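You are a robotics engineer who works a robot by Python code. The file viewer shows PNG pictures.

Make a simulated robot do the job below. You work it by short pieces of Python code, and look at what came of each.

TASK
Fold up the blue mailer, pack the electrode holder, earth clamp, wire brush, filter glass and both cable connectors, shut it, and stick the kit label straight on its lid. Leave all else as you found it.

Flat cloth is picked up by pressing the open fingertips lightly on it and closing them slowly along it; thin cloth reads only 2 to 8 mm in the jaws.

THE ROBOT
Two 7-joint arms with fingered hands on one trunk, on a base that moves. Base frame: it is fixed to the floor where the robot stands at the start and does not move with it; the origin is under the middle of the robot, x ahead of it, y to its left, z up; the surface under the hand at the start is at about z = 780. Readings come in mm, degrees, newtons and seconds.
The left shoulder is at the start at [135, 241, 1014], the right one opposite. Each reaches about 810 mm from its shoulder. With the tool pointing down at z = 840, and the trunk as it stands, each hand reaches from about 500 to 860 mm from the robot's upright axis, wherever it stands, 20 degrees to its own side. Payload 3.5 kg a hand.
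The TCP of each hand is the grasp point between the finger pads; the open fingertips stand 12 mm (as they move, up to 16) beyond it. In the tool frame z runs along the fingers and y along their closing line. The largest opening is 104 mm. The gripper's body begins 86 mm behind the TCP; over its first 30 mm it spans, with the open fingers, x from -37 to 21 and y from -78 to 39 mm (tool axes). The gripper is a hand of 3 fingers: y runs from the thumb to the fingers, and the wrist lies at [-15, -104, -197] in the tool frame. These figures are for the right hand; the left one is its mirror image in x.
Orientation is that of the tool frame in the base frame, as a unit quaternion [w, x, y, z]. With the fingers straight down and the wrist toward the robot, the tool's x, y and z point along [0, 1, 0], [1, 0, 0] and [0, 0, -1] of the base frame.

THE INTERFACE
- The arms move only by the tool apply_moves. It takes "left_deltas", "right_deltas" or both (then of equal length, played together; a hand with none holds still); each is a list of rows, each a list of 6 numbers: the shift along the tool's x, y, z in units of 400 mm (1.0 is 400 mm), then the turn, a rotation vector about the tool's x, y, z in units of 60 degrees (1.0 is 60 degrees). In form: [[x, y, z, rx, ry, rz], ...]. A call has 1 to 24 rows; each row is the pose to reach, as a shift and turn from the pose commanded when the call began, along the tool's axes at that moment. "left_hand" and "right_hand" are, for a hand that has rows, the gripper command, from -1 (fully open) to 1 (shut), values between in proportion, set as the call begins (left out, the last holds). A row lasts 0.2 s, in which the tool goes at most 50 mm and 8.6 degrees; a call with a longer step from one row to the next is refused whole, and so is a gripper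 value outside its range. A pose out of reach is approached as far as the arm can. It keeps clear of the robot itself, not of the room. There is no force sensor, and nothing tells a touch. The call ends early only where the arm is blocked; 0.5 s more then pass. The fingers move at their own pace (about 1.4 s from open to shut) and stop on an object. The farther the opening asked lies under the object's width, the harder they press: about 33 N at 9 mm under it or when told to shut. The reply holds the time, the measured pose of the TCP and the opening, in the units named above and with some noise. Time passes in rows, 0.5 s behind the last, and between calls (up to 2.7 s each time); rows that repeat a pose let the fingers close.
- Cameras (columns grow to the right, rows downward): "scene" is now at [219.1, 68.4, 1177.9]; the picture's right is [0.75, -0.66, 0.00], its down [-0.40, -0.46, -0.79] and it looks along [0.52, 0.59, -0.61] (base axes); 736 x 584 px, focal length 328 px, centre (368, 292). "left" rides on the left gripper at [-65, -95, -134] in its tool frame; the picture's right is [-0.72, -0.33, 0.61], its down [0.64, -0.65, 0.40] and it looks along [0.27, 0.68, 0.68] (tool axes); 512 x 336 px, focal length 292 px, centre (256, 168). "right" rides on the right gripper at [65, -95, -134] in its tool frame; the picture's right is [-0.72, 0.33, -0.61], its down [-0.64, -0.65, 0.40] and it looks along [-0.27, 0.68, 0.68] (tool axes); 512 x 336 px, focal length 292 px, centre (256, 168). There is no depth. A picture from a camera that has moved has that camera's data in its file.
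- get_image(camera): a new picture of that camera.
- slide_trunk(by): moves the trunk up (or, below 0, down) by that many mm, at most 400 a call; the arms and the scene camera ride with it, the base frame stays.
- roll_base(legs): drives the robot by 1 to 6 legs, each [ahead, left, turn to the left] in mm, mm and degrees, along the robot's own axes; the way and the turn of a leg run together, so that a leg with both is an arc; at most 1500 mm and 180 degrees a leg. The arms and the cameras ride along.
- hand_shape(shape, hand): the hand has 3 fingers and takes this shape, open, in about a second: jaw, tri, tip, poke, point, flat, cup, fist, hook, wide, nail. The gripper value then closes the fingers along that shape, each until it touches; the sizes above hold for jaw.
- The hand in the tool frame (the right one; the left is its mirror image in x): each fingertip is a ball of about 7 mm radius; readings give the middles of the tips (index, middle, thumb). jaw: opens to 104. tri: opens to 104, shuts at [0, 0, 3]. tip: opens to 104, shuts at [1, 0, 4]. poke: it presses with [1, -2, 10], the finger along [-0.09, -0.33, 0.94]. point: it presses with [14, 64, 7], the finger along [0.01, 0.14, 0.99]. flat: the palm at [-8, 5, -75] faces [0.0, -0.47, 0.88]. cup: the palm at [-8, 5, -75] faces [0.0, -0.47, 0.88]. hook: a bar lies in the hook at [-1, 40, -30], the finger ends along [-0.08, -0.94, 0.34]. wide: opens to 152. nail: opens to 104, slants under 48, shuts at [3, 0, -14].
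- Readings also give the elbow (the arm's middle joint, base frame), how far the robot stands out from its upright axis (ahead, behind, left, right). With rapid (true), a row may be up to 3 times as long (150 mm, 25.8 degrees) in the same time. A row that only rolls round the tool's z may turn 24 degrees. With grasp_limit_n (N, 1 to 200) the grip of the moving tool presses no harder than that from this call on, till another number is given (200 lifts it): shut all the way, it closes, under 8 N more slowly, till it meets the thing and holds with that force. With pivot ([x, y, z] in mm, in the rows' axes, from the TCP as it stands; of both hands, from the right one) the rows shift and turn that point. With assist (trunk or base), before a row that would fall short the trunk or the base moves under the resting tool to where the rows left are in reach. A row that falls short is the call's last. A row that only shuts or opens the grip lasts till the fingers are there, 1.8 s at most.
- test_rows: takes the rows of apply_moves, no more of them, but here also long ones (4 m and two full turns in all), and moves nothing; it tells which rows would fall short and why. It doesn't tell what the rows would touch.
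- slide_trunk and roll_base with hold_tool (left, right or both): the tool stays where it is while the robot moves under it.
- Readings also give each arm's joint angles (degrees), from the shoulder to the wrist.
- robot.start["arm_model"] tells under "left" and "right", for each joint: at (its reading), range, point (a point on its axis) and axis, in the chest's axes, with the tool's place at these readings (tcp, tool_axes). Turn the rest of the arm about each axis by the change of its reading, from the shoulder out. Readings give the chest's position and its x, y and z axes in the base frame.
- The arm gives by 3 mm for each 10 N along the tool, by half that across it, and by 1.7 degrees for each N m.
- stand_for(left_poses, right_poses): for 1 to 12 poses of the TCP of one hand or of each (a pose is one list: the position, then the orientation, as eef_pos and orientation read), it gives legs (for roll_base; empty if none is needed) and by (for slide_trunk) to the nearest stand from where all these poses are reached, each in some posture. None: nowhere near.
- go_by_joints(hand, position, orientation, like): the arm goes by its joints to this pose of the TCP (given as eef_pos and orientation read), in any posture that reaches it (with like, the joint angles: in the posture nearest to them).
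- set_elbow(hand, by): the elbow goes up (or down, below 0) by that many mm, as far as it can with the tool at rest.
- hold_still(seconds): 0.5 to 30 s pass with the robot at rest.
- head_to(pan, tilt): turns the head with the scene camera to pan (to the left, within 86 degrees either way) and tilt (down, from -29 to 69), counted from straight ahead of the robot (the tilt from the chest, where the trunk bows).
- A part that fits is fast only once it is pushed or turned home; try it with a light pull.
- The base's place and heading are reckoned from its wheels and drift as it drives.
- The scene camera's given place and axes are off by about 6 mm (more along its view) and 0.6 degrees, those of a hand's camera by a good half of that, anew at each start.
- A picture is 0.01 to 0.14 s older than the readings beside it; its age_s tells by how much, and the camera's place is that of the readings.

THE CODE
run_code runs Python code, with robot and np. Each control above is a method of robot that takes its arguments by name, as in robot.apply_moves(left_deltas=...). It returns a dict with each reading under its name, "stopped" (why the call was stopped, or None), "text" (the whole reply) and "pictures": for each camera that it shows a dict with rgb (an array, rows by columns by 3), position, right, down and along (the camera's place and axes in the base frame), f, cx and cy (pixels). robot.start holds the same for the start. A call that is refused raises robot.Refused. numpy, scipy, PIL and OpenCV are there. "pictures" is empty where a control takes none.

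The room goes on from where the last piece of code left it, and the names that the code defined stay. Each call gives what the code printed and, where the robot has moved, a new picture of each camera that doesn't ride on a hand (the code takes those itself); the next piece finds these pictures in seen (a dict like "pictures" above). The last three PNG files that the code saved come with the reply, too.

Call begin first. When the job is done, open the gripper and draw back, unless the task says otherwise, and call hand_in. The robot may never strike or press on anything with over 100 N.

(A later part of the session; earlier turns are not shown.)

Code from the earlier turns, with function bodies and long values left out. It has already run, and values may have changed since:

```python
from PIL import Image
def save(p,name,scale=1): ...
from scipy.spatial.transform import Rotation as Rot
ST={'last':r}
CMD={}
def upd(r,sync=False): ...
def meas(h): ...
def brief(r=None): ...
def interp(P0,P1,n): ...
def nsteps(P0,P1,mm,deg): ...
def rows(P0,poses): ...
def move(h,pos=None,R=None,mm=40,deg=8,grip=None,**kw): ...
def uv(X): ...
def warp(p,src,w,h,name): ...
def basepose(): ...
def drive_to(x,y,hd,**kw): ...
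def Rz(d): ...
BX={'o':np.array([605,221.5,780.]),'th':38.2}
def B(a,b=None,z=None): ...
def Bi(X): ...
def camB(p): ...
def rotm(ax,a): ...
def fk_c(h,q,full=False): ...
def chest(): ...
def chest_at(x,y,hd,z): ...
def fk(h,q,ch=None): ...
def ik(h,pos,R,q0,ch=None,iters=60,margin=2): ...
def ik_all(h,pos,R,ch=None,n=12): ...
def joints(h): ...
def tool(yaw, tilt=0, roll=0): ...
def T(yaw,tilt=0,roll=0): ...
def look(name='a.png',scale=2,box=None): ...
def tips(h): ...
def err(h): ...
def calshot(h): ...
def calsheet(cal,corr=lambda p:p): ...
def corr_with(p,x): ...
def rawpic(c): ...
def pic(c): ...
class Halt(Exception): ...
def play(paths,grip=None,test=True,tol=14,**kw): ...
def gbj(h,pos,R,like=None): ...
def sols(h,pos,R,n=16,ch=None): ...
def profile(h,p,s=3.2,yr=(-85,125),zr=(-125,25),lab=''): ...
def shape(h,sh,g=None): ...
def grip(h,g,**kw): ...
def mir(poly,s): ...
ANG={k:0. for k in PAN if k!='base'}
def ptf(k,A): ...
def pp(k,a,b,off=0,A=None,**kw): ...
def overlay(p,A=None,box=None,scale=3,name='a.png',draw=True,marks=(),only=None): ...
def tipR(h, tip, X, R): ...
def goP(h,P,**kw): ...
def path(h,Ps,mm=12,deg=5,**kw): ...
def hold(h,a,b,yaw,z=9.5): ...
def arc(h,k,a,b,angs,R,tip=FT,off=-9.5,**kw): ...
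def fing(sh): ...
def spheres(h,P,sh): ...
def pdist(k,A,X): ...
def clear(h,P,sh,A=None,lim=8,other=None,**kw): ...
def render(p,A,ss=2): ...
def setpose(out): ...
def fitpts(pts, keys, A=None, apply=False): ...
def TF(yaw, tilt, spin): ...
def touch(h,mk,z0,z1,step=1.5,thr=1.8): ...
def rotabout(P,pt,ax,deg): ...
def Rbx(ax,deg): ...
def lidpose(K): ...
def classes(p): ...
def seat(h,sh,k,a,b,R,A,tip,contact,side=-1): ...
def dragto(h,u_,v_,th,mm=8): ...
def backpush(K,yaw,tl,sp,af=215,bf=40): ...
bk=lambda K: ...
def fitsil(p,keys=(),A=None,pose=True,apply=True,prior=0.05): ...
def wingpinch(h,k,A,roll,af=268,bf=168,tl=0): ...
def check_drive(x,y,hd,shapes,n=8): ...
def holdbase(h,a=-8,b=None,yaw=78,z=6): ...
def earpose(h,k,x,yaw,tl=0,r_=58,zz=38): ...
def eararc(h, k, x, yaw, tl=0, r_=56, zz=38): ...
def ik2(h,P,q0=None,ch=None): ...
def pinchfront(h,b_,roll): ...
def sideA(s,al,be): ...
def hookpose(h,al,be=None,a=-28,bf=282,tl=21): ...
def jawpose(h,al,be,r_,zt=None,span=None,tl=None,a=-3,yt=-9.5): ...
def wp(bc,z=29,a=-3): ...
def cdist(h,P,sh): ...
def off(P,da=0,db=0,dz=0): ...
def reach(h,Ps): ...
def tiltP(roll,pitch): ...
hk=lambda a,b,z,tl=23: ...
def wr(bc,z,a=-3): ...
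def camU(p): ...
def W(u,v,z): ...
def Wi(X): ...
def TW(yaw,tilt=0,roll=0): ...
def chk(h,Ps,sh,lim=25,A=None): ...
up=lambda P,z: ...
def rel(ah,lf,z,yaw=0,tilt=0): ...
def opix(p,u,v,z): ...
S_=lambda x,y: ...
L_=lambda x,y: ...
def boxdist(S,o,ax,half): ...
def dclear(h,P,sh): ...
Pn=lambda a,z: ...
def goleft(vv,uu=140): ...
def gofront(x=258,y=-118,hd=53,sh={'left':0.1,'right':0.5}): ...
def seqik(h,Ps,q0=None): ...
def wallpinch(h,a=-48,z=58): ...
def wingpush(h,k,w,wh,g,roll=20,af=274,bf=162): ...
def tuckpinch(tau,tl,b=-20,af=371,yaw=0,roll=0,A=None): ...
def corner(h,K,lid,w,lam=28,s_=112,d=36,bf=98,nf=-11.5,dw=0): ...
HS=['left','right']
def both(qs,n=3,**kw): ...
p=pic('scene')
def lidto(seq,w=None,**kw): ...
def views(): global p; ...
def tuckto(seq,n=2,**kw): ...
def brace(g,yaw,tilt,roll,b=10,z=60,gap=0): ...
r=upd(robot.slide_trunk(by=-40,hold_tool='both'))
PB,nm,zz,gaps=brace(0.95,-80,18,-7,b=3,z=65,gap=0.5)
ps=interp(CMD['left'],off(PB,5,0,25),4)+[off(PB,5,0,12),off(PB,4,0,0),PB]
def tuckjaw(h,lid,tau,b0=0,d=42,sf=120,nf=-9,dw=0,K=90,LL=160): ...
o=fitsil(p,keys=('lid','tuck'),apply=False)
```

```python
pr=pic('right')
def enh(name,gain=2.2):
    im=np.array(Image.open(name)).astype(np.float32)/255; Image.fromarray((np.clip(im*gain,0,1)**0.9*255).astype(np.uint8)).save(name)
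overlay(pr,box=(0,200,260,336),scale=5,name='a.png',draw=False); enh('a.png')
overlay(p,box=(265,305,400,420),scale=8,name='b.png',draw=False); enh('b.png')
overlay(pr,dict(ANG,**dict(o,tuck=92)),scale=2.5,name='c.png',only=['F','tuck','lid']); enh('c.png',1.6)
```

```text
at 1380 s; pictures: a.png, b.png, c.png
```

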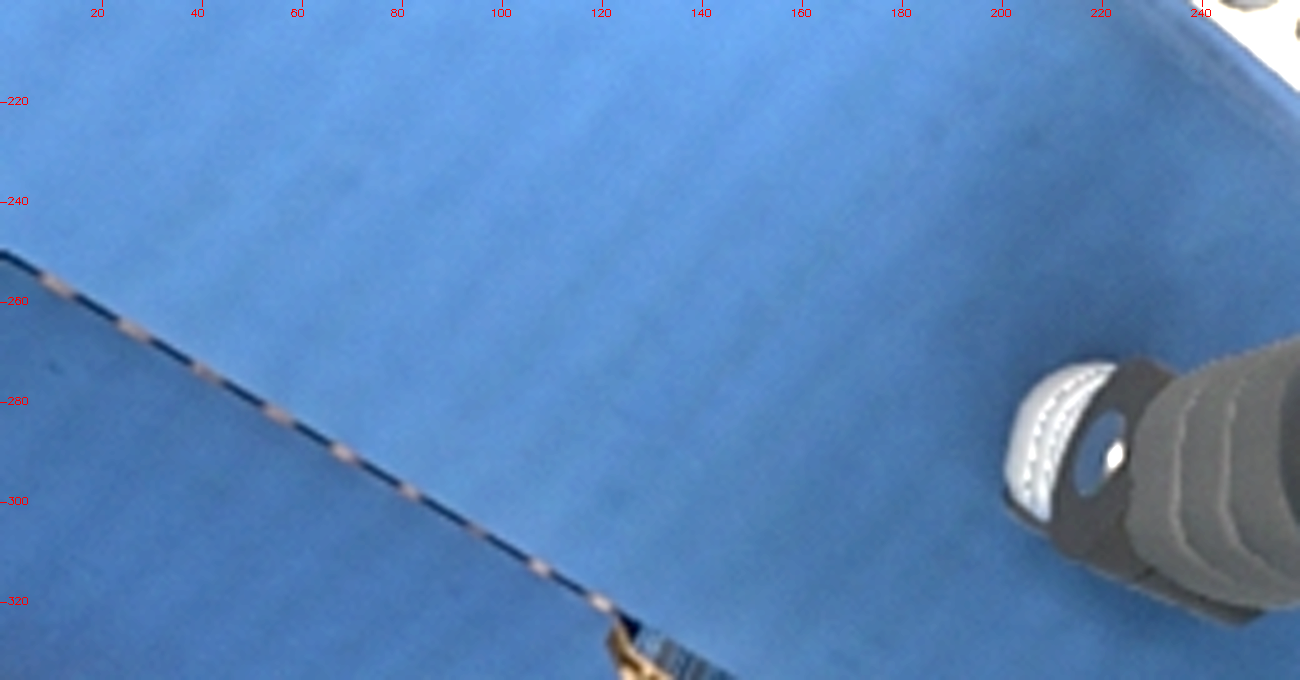

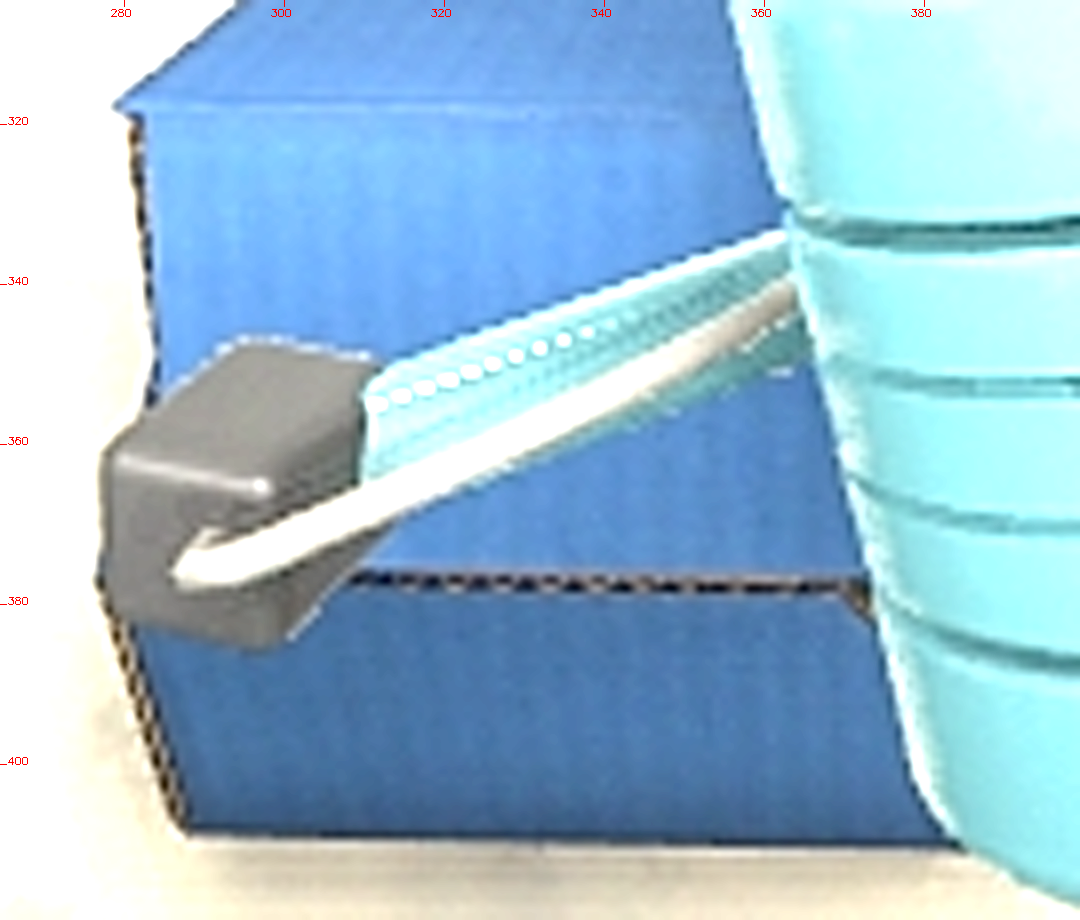

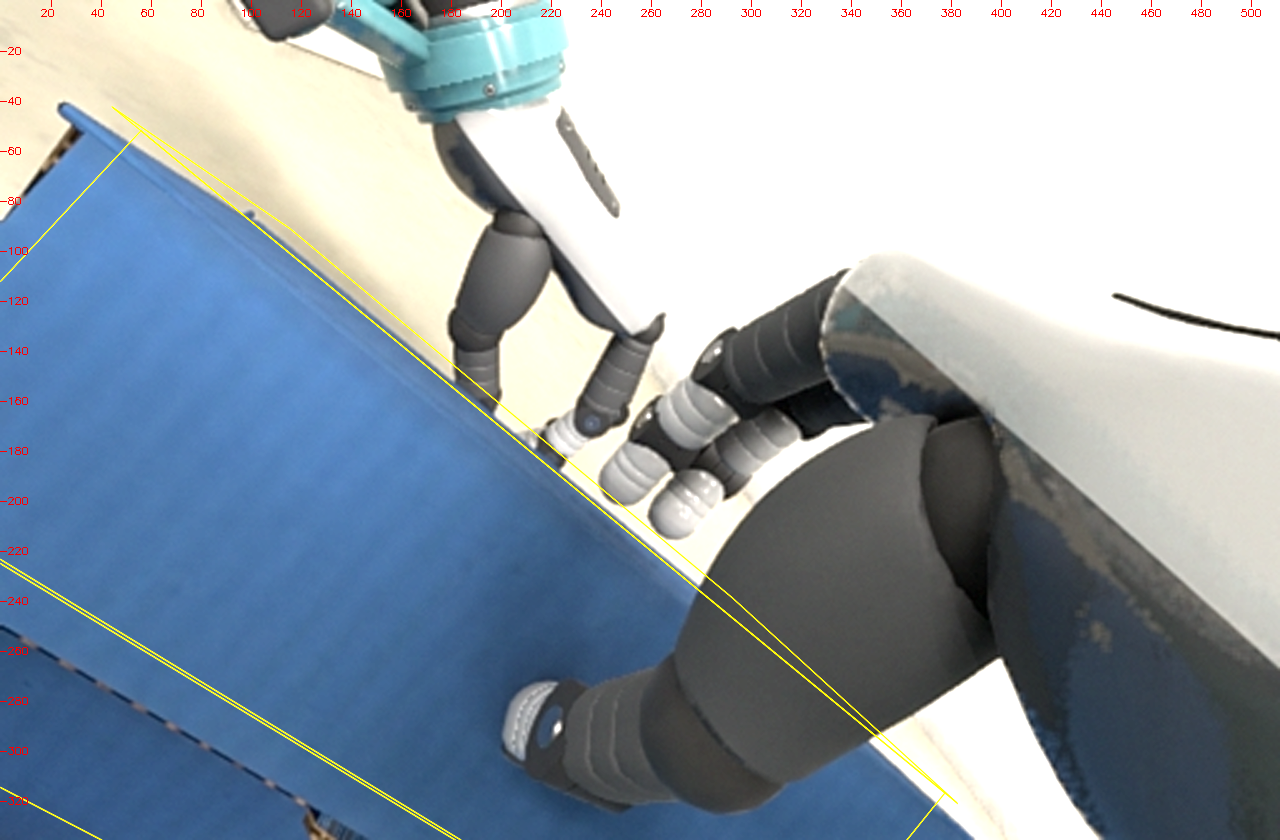

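```python
def tv():
    global p,pr
    p=pic('scene'); pr=pic('right')
    overlay(pr,scale=2.2,name='a.png',draw=False); enh('a.png',1.6)
    overlay(p,box=(265,285,410,420),scale=7,name='b.png',draw=False); enh('b.png',1.8)
    print(np.round(tips('right'),1).tolist(),np.round(tips('left'),1).tolist())
path('right',[off(CMD['right'],4.5,0,1.5)],mm=2)
tv()
```

```text
[[-10.5, -3.0, 157.7], [-9.3, -19.5, 158.8], [-69.6, -10.7, 139.1]] [[89.8, -6.5, 67.2], [107.7, -4.5, 64.0], [93.7, 10.6, 62.6]]
at 1382 s; pictures: scene, a.png, b.png
```

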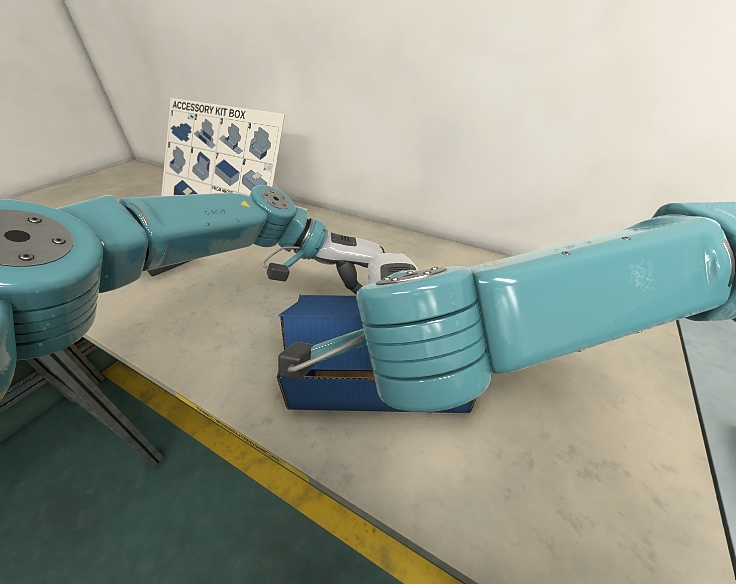

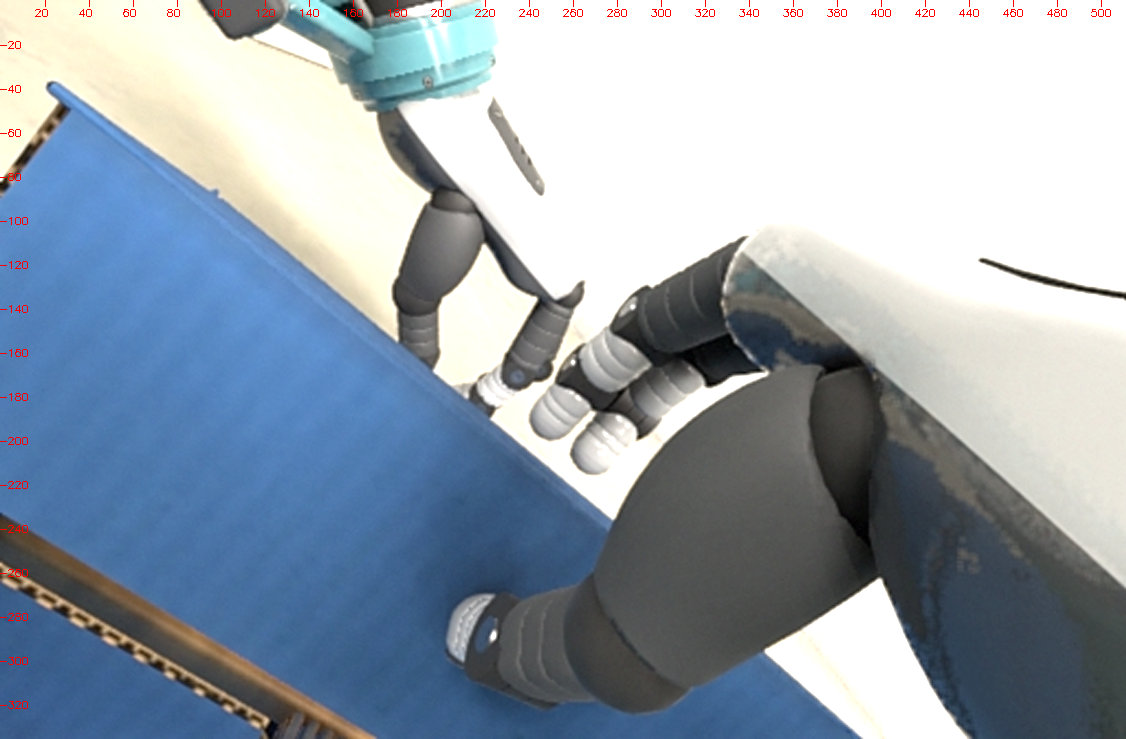

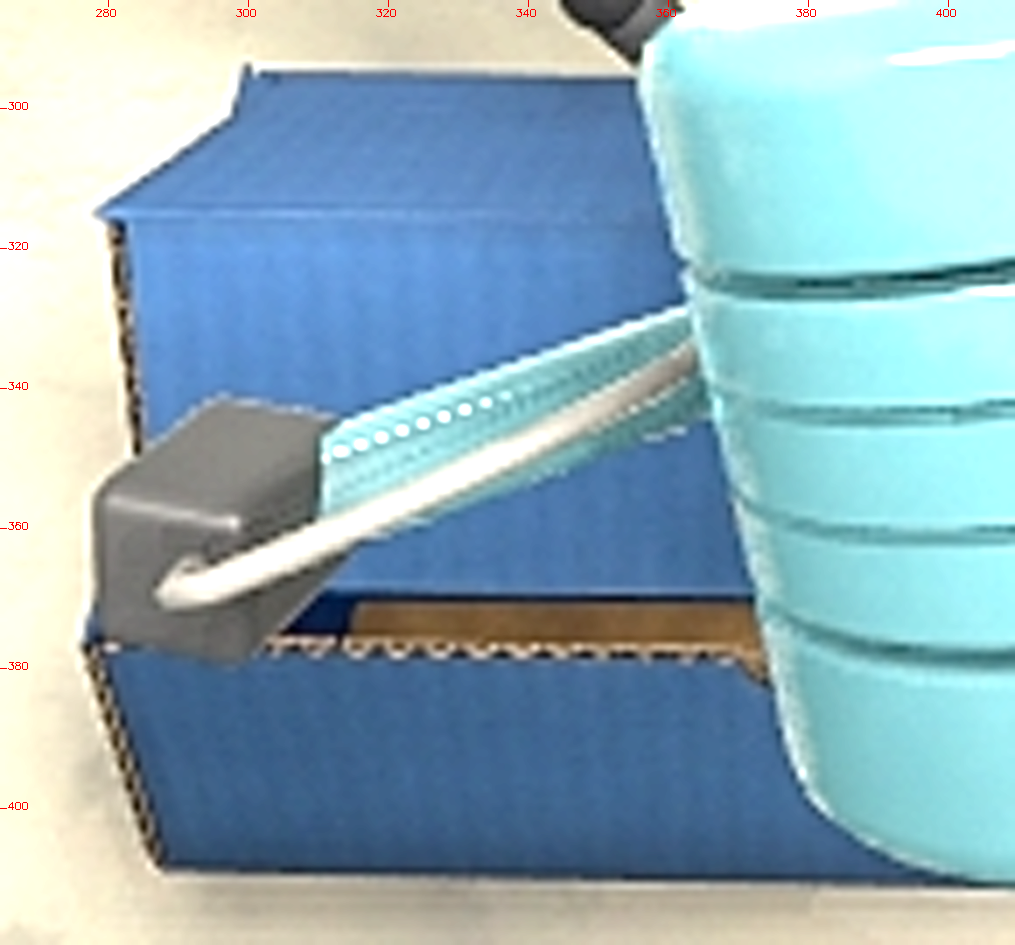

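```python
path('right',[off(CMD['right'],3,0,-0.5)],mm=2)
def swing(P,deg,c=(84.5,0,84)):
    Rr=Rz(BX['th'])@Rot.from_euler('y',-deg,degrees=True).as_matrix()@Rz(BX['th']).T; C=B(*c)
    return (C+Rr@(P[0]-C),Rr@P[1])
P0=CMD['right']; ps=[swing(P0,d) for d in np.arange(1,15.1,1)]
print(Bi(P0[0]),Bi(ps[-1][0]),reach('right',ps))
play({'right':ps[:7]})
tv()
```

```text
[-35.8 -10.  150.7] [-48.9 -10.  117.3] ok
[[-16.7, -3.9, 146.8], [-15.7, -20.4, 148.0], [-71.3, -10.8, 121.0]] [[90.0, -6.4, 67.2], [106.4, -4.0, 64.7], [93.2, 8.0, 64.2]]
at 1384 s; pictures: scene, a.png, b.png
```

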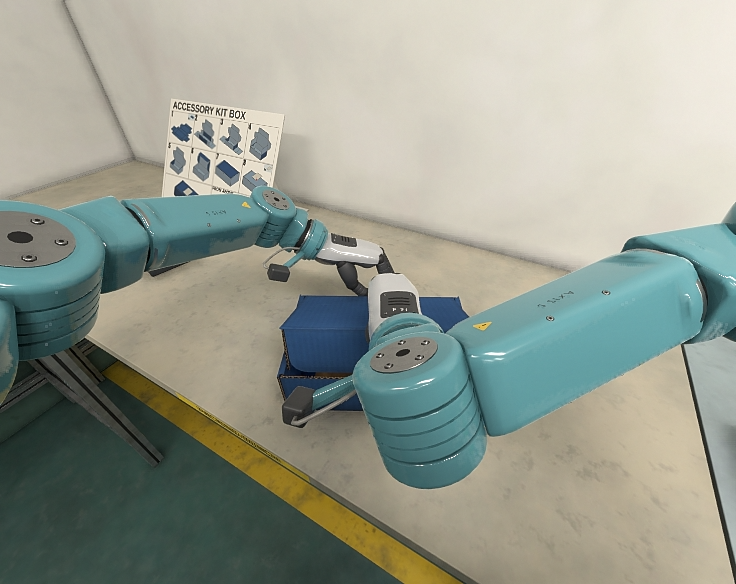

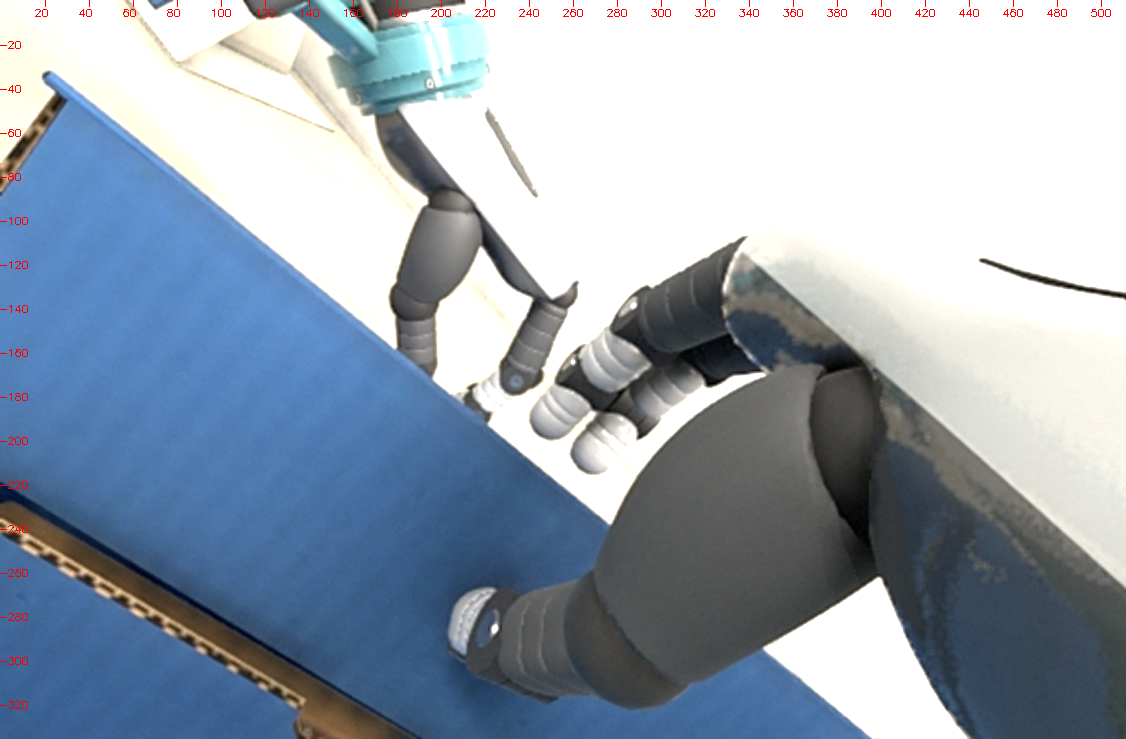

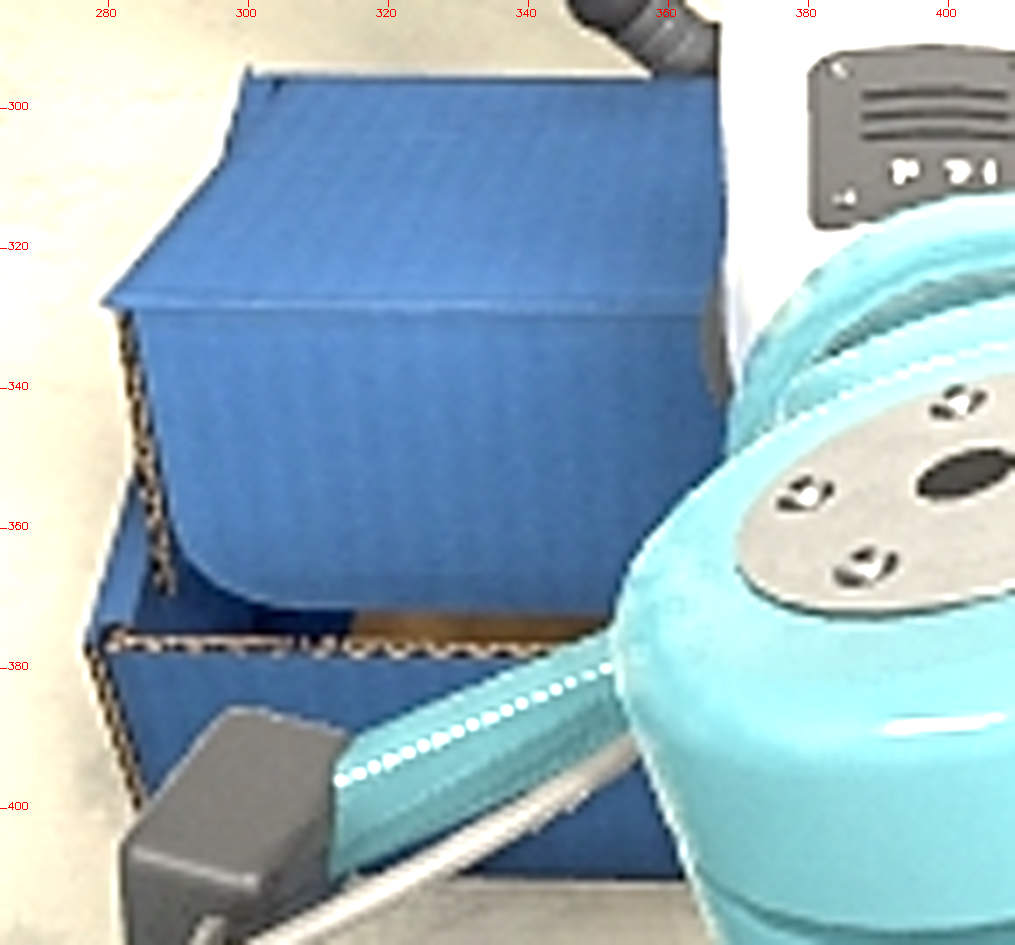

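```python
play({'right':[off(P,-0.2*i,0,0) for i,P in enumerate(ps[7:])]})
tv()
o=fitsil(p,keys=('lid',),pose=False,apply=False)
```

```text
[[-25.2, -4.4, 133.6], [-24.3, -20.9, 134.9], [-77.2, -10.4, 100.6]] [[90.3, -6.3, 66.9], [106.6, -3.8, 64.5], [93.0, 9.3, 62.5]]
{'lid': 70.7} 1797
at 1386 s; pictures: scene, a.png, b.png
```

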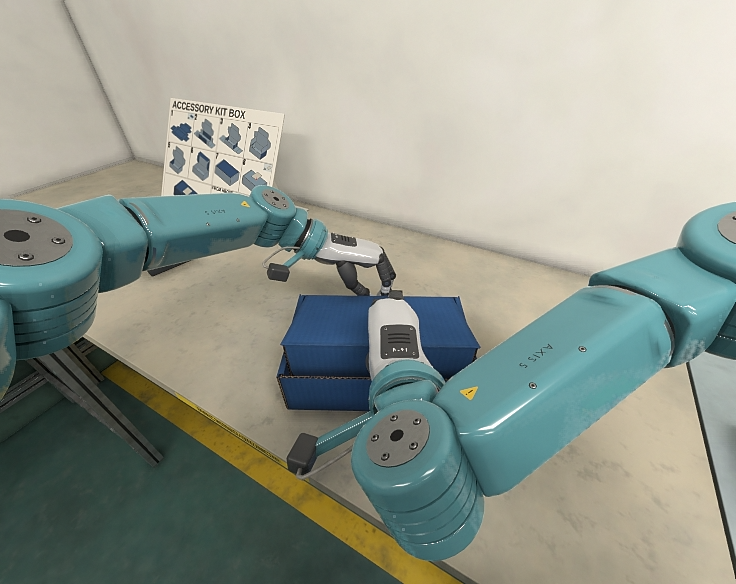

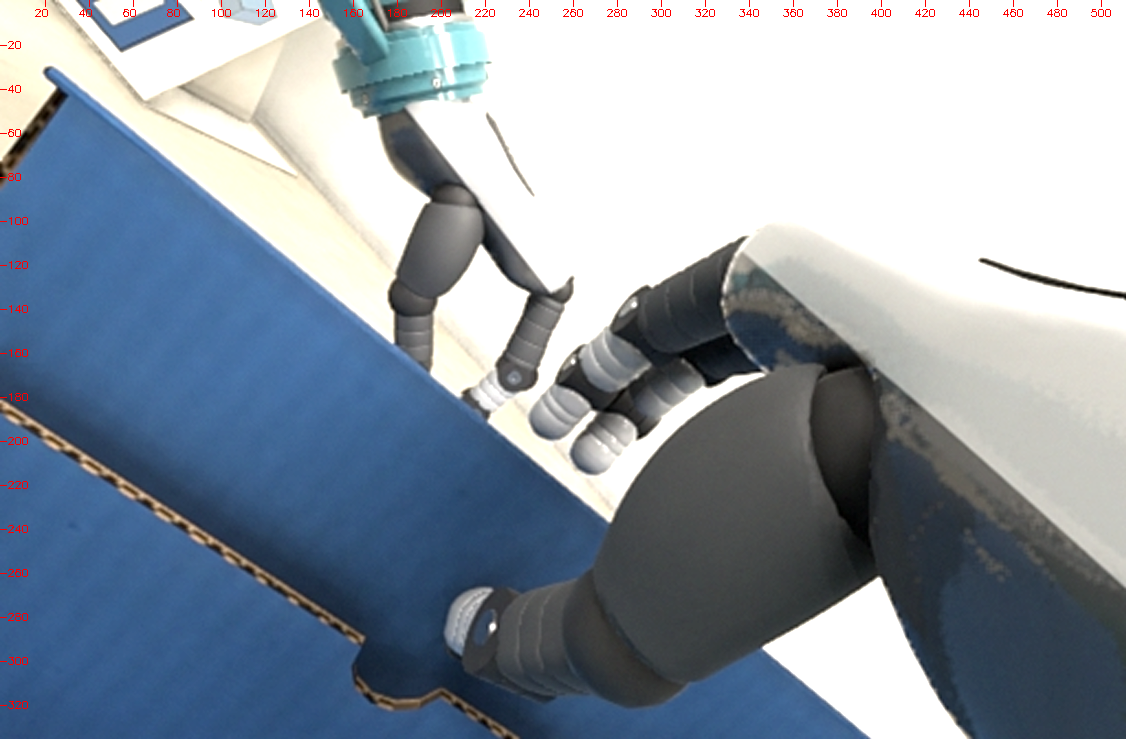

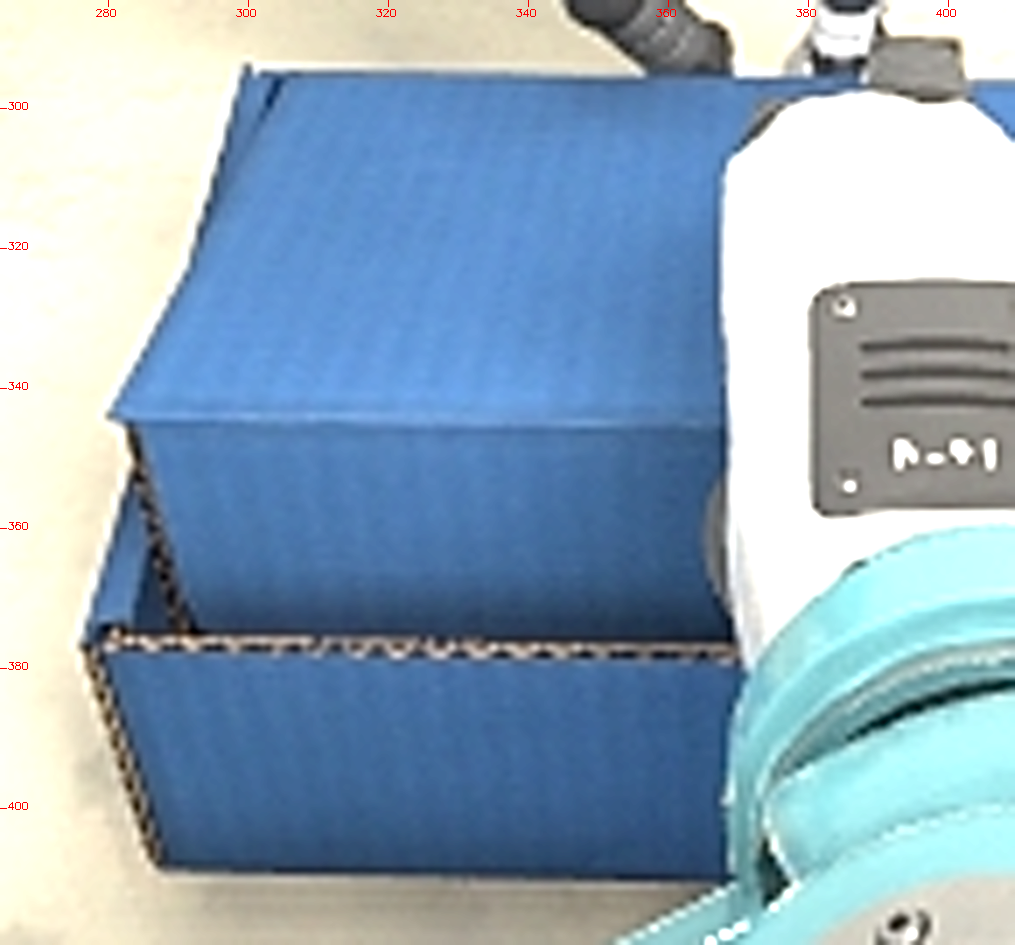

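```python
setpose({'da':2.8,'db':0.8,'th':0.6,'lid':72,'tuck':100})
def fpose(X,tilt,g,yaw=0):
    R=T(yaw,tilt); span=14.5+52*(1-g)
    return (B(X)-R@np.array([0,span/2,3.3]),R)
F0=np.mean(tips('right')[:2],0); F0[1]=-10; print(F0)
path('right',[fpose(F0+[-2,0,-5],30,-0.15)],mm=5,deg=3,grip={'right':-0.15})
path('right',[fpose(F0+[-6,0,-5],12,-0.45)],mm=8,deg=4,grip={'right':-0.45})
tv()
o=fitsil(p,keys=('lid',),pose=False,apply=False)
```

```text
[-27.7 -10.  134.3]
[[-35.8, -4.5, 129.3], [-34.1, -21.9, 129.4], [-122.9, -9.9, 111.2]] [[87.0, -9.4, 63.9], [104.1, -7.6, 62.9], [89.9, 5.4, 61.8]]
{'lid': 72.2} 660
at 1389 s; pictures: scene, a.png, b.png
```

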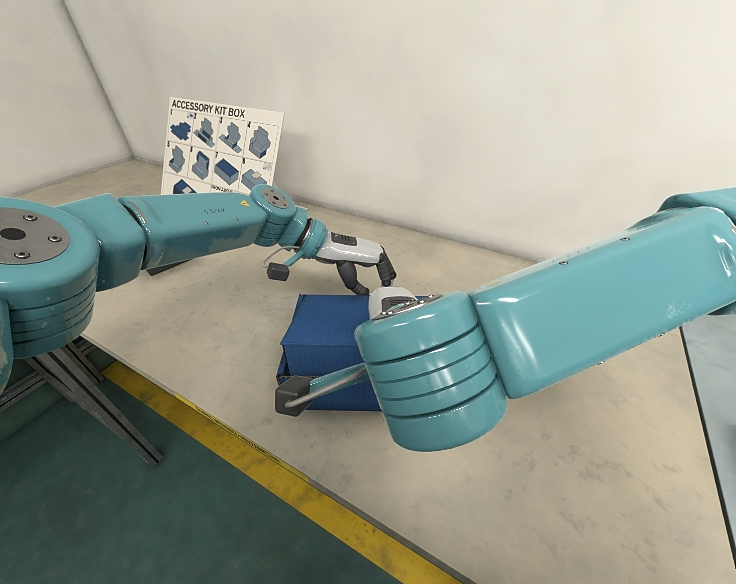

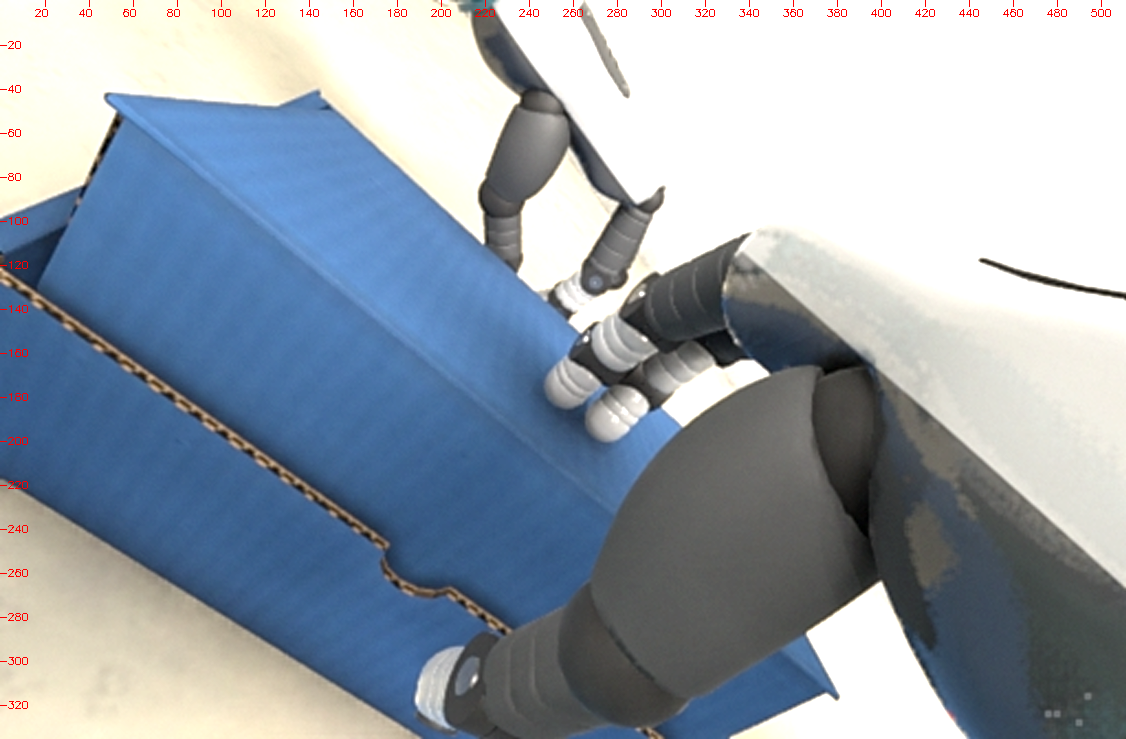

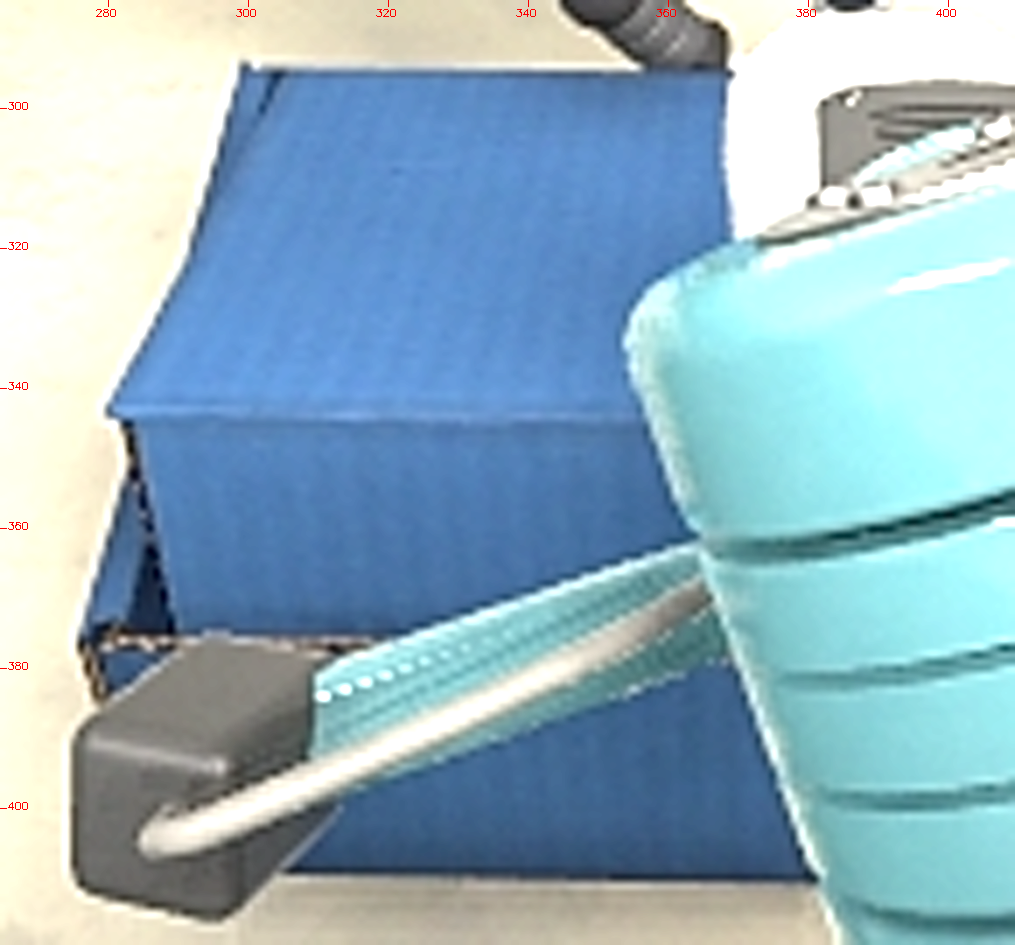

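```python
path('right',[fpose([-50,-4,138],12,-0.45),fpose([-54,-4,120],12,-0.45),fpose([-56,-4,103],12,-0.45)],mm=4)
tv()
print(err('right'))
o=fitsil(p,keys=('lid',),pose=False,apply=False)
```

```text
[[-54.5, 2.1, 103.6], [-54.6, -15.4, 103.2], [-143.4, -3.5, 84.8]] [[86.7, -9.1, 64.1], [103.7, -5.4, 64.2], [91.3, 4.5, 62.9]]
(array([1.4, 0.4, 0.8]), array([ 0.1, -0.3, -0.1]))
{'lid': 77.6} 907
at 1393 s; pictures: scene, a.png, b.png
```

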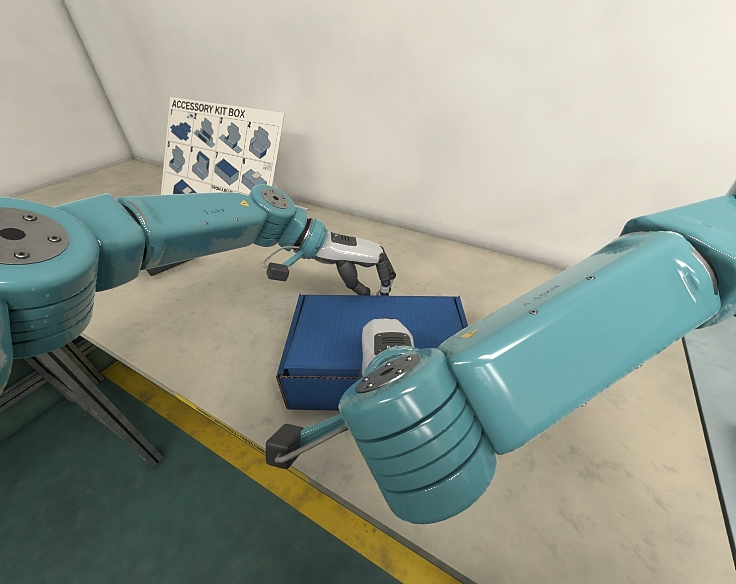

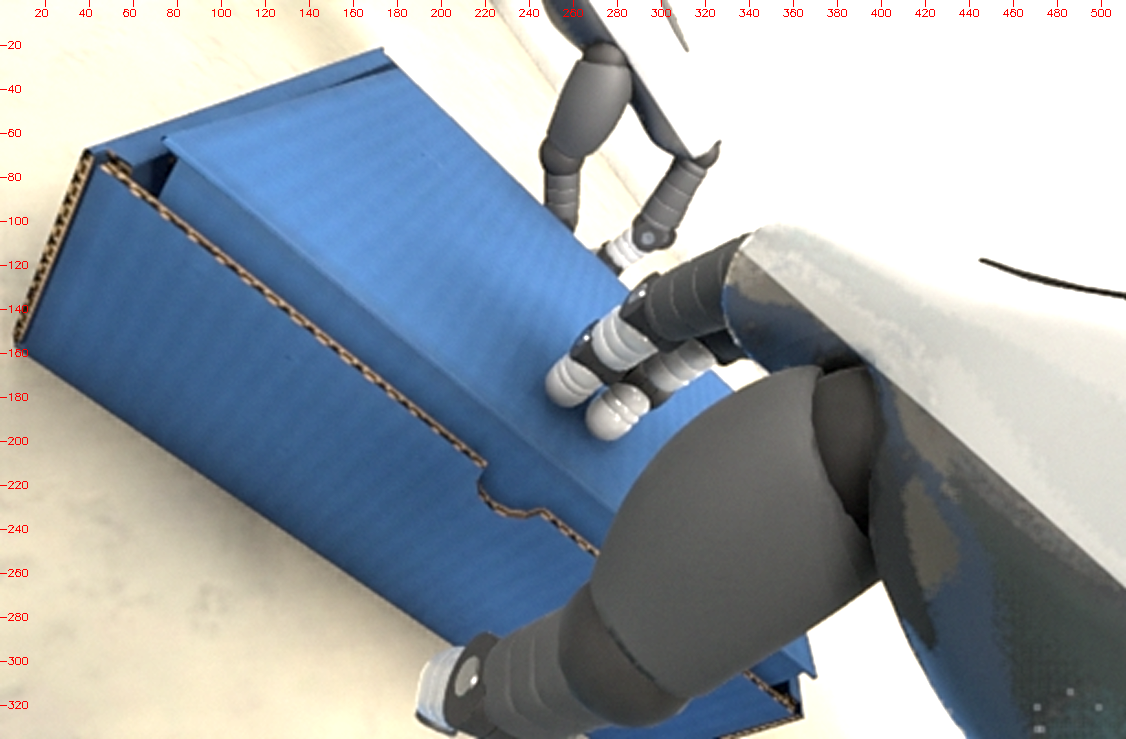

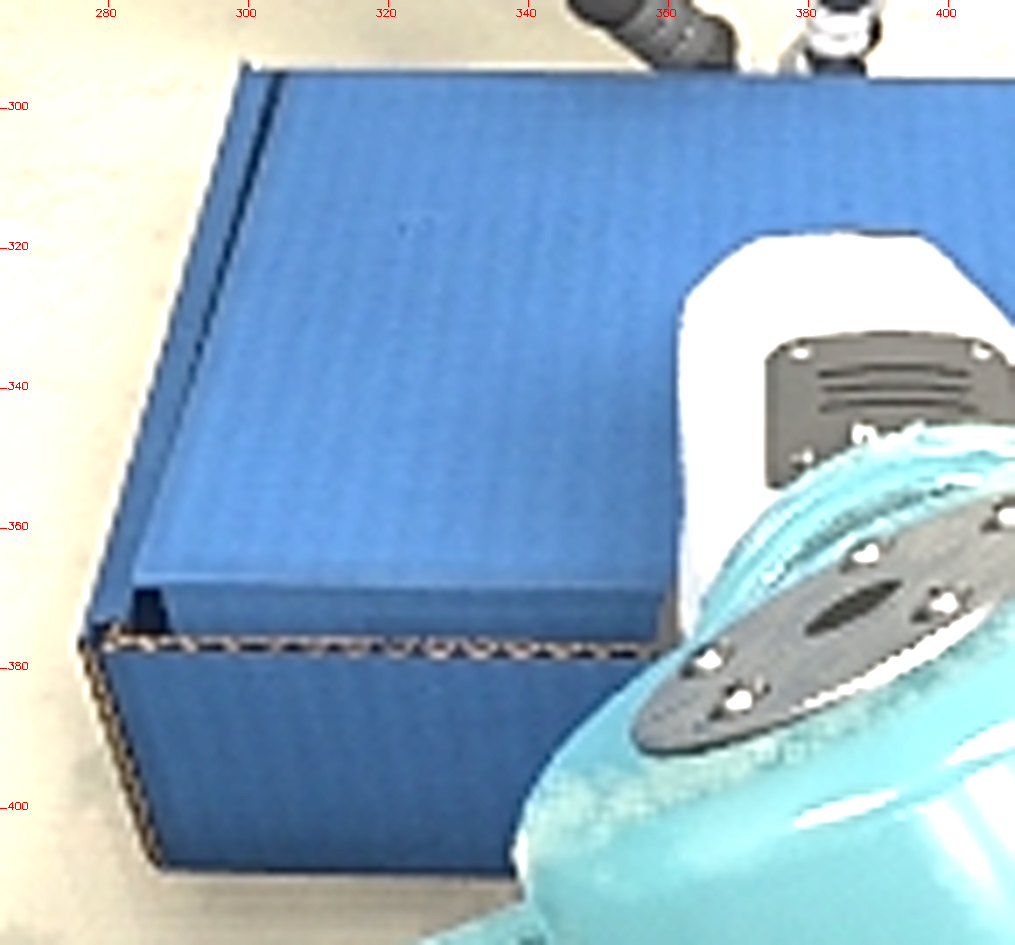

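```python
path('left',[off(CMD['left'],5,0,5),off(CMD['left'],5,30,70)],mm=12)
path('right',[fpose([-57,-4,90.5],12,-0.45)],mm=3)
upd(robot.hold_still(seconds=1.0))
tv()
print(err('right'))
save(pic('left'),'c.png',2)
```

```text
[[-56.7, 1.2, 92.5], [-56.5, -15.5, 92.2], [-145.6, -4.5, 73.7]] [[92.3, 21.3, 135.8], [109.7, 24.2, 133.6], [95.6, 39.8, 129.4]]
(array([ 0.2, -0.6,  2.2]), array([ 0.1, -0.3, -0. ]))
at 1397 s; pictures: scene, a.png, b.png, c.png
```

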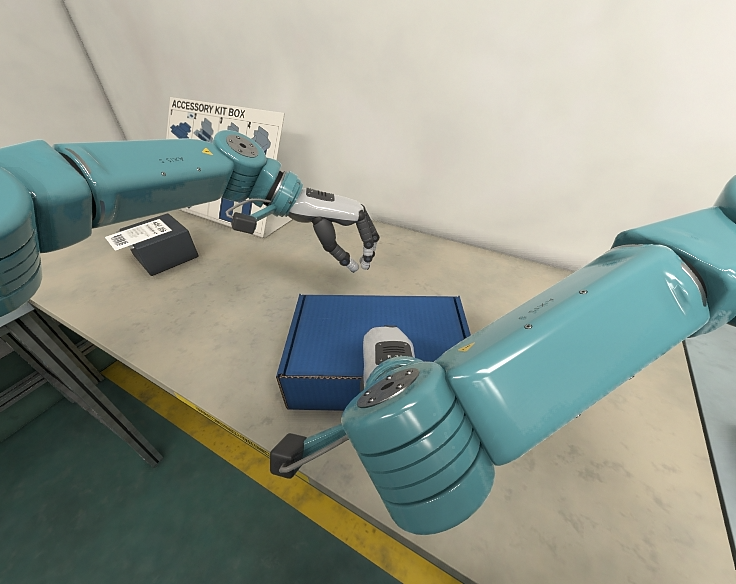

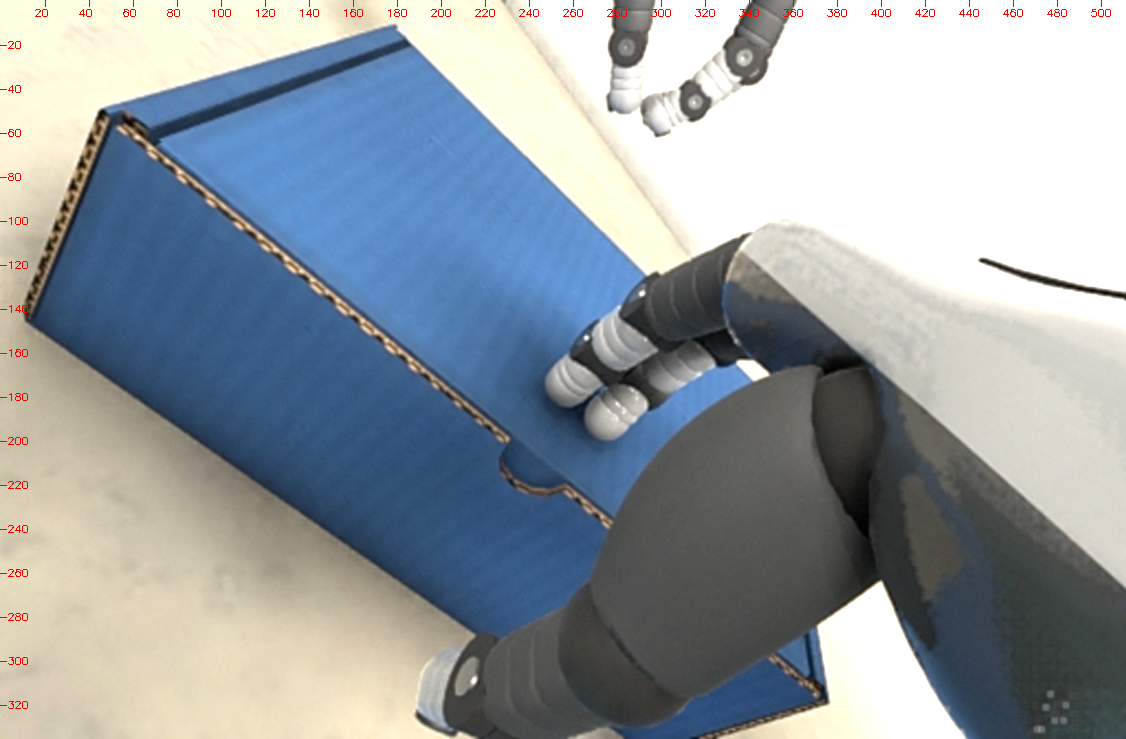

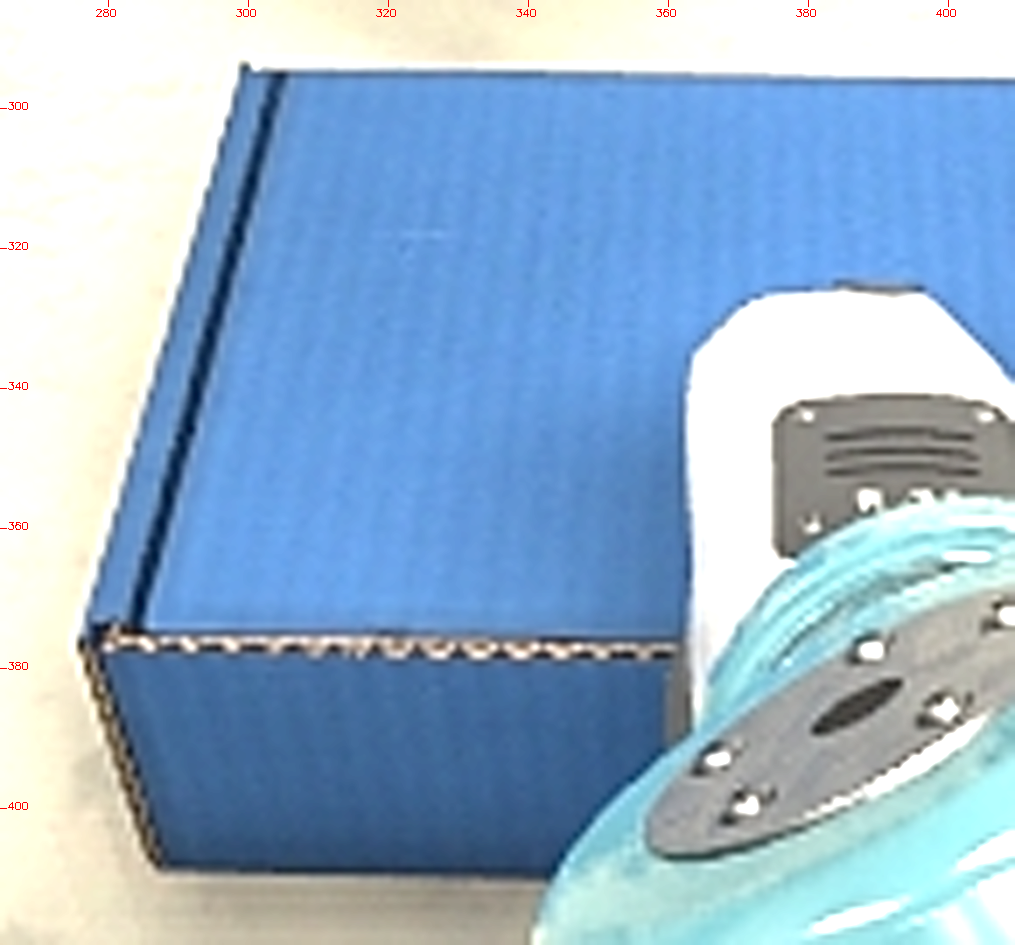

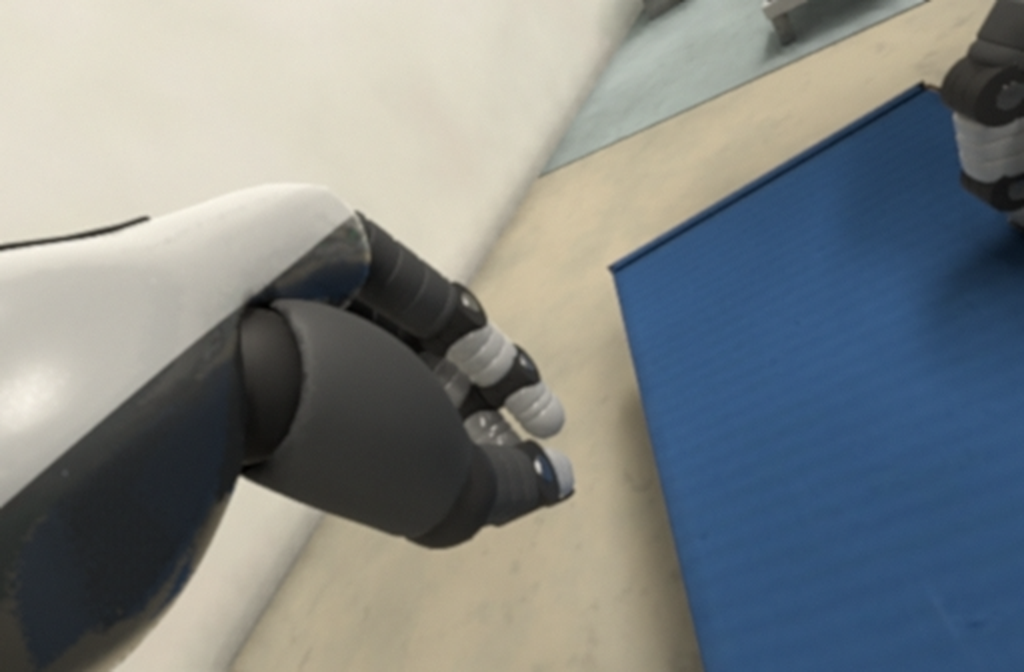

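```python
path('right',[fpose([-57,-4,89],12,-0.45)],mm=3)
upd(robot.hold_still(seconds=2.0)); print(np.round(tips('right'),1).tolist())
pr0=pic('right')
path('right',[fpose([-57,-4,102],12,-0.45)],mm=3)
upd(robot.hold_still(seconds=5.0))
tv()
overlay(pr0,scale=2.2,name='c.png',draw=False); enh('c.png',1.6)
```

```text
[[-56.3, 1.2, 90.4], [-56.1, -15.7, 89.9], [-145.2, -4.3, 71.8]]
[[-57.7, 0.5, 103.4], [-57.6, -16.4, 102.9], [-146.6, -5.1, 84.8]] [[92.3, 21.3, 135.7], [109.7, 24.2, 133.5], [95.6, 39.8, 129.3]]
at 1406 s; pictures: scene, a.png, b.png, c.png
```

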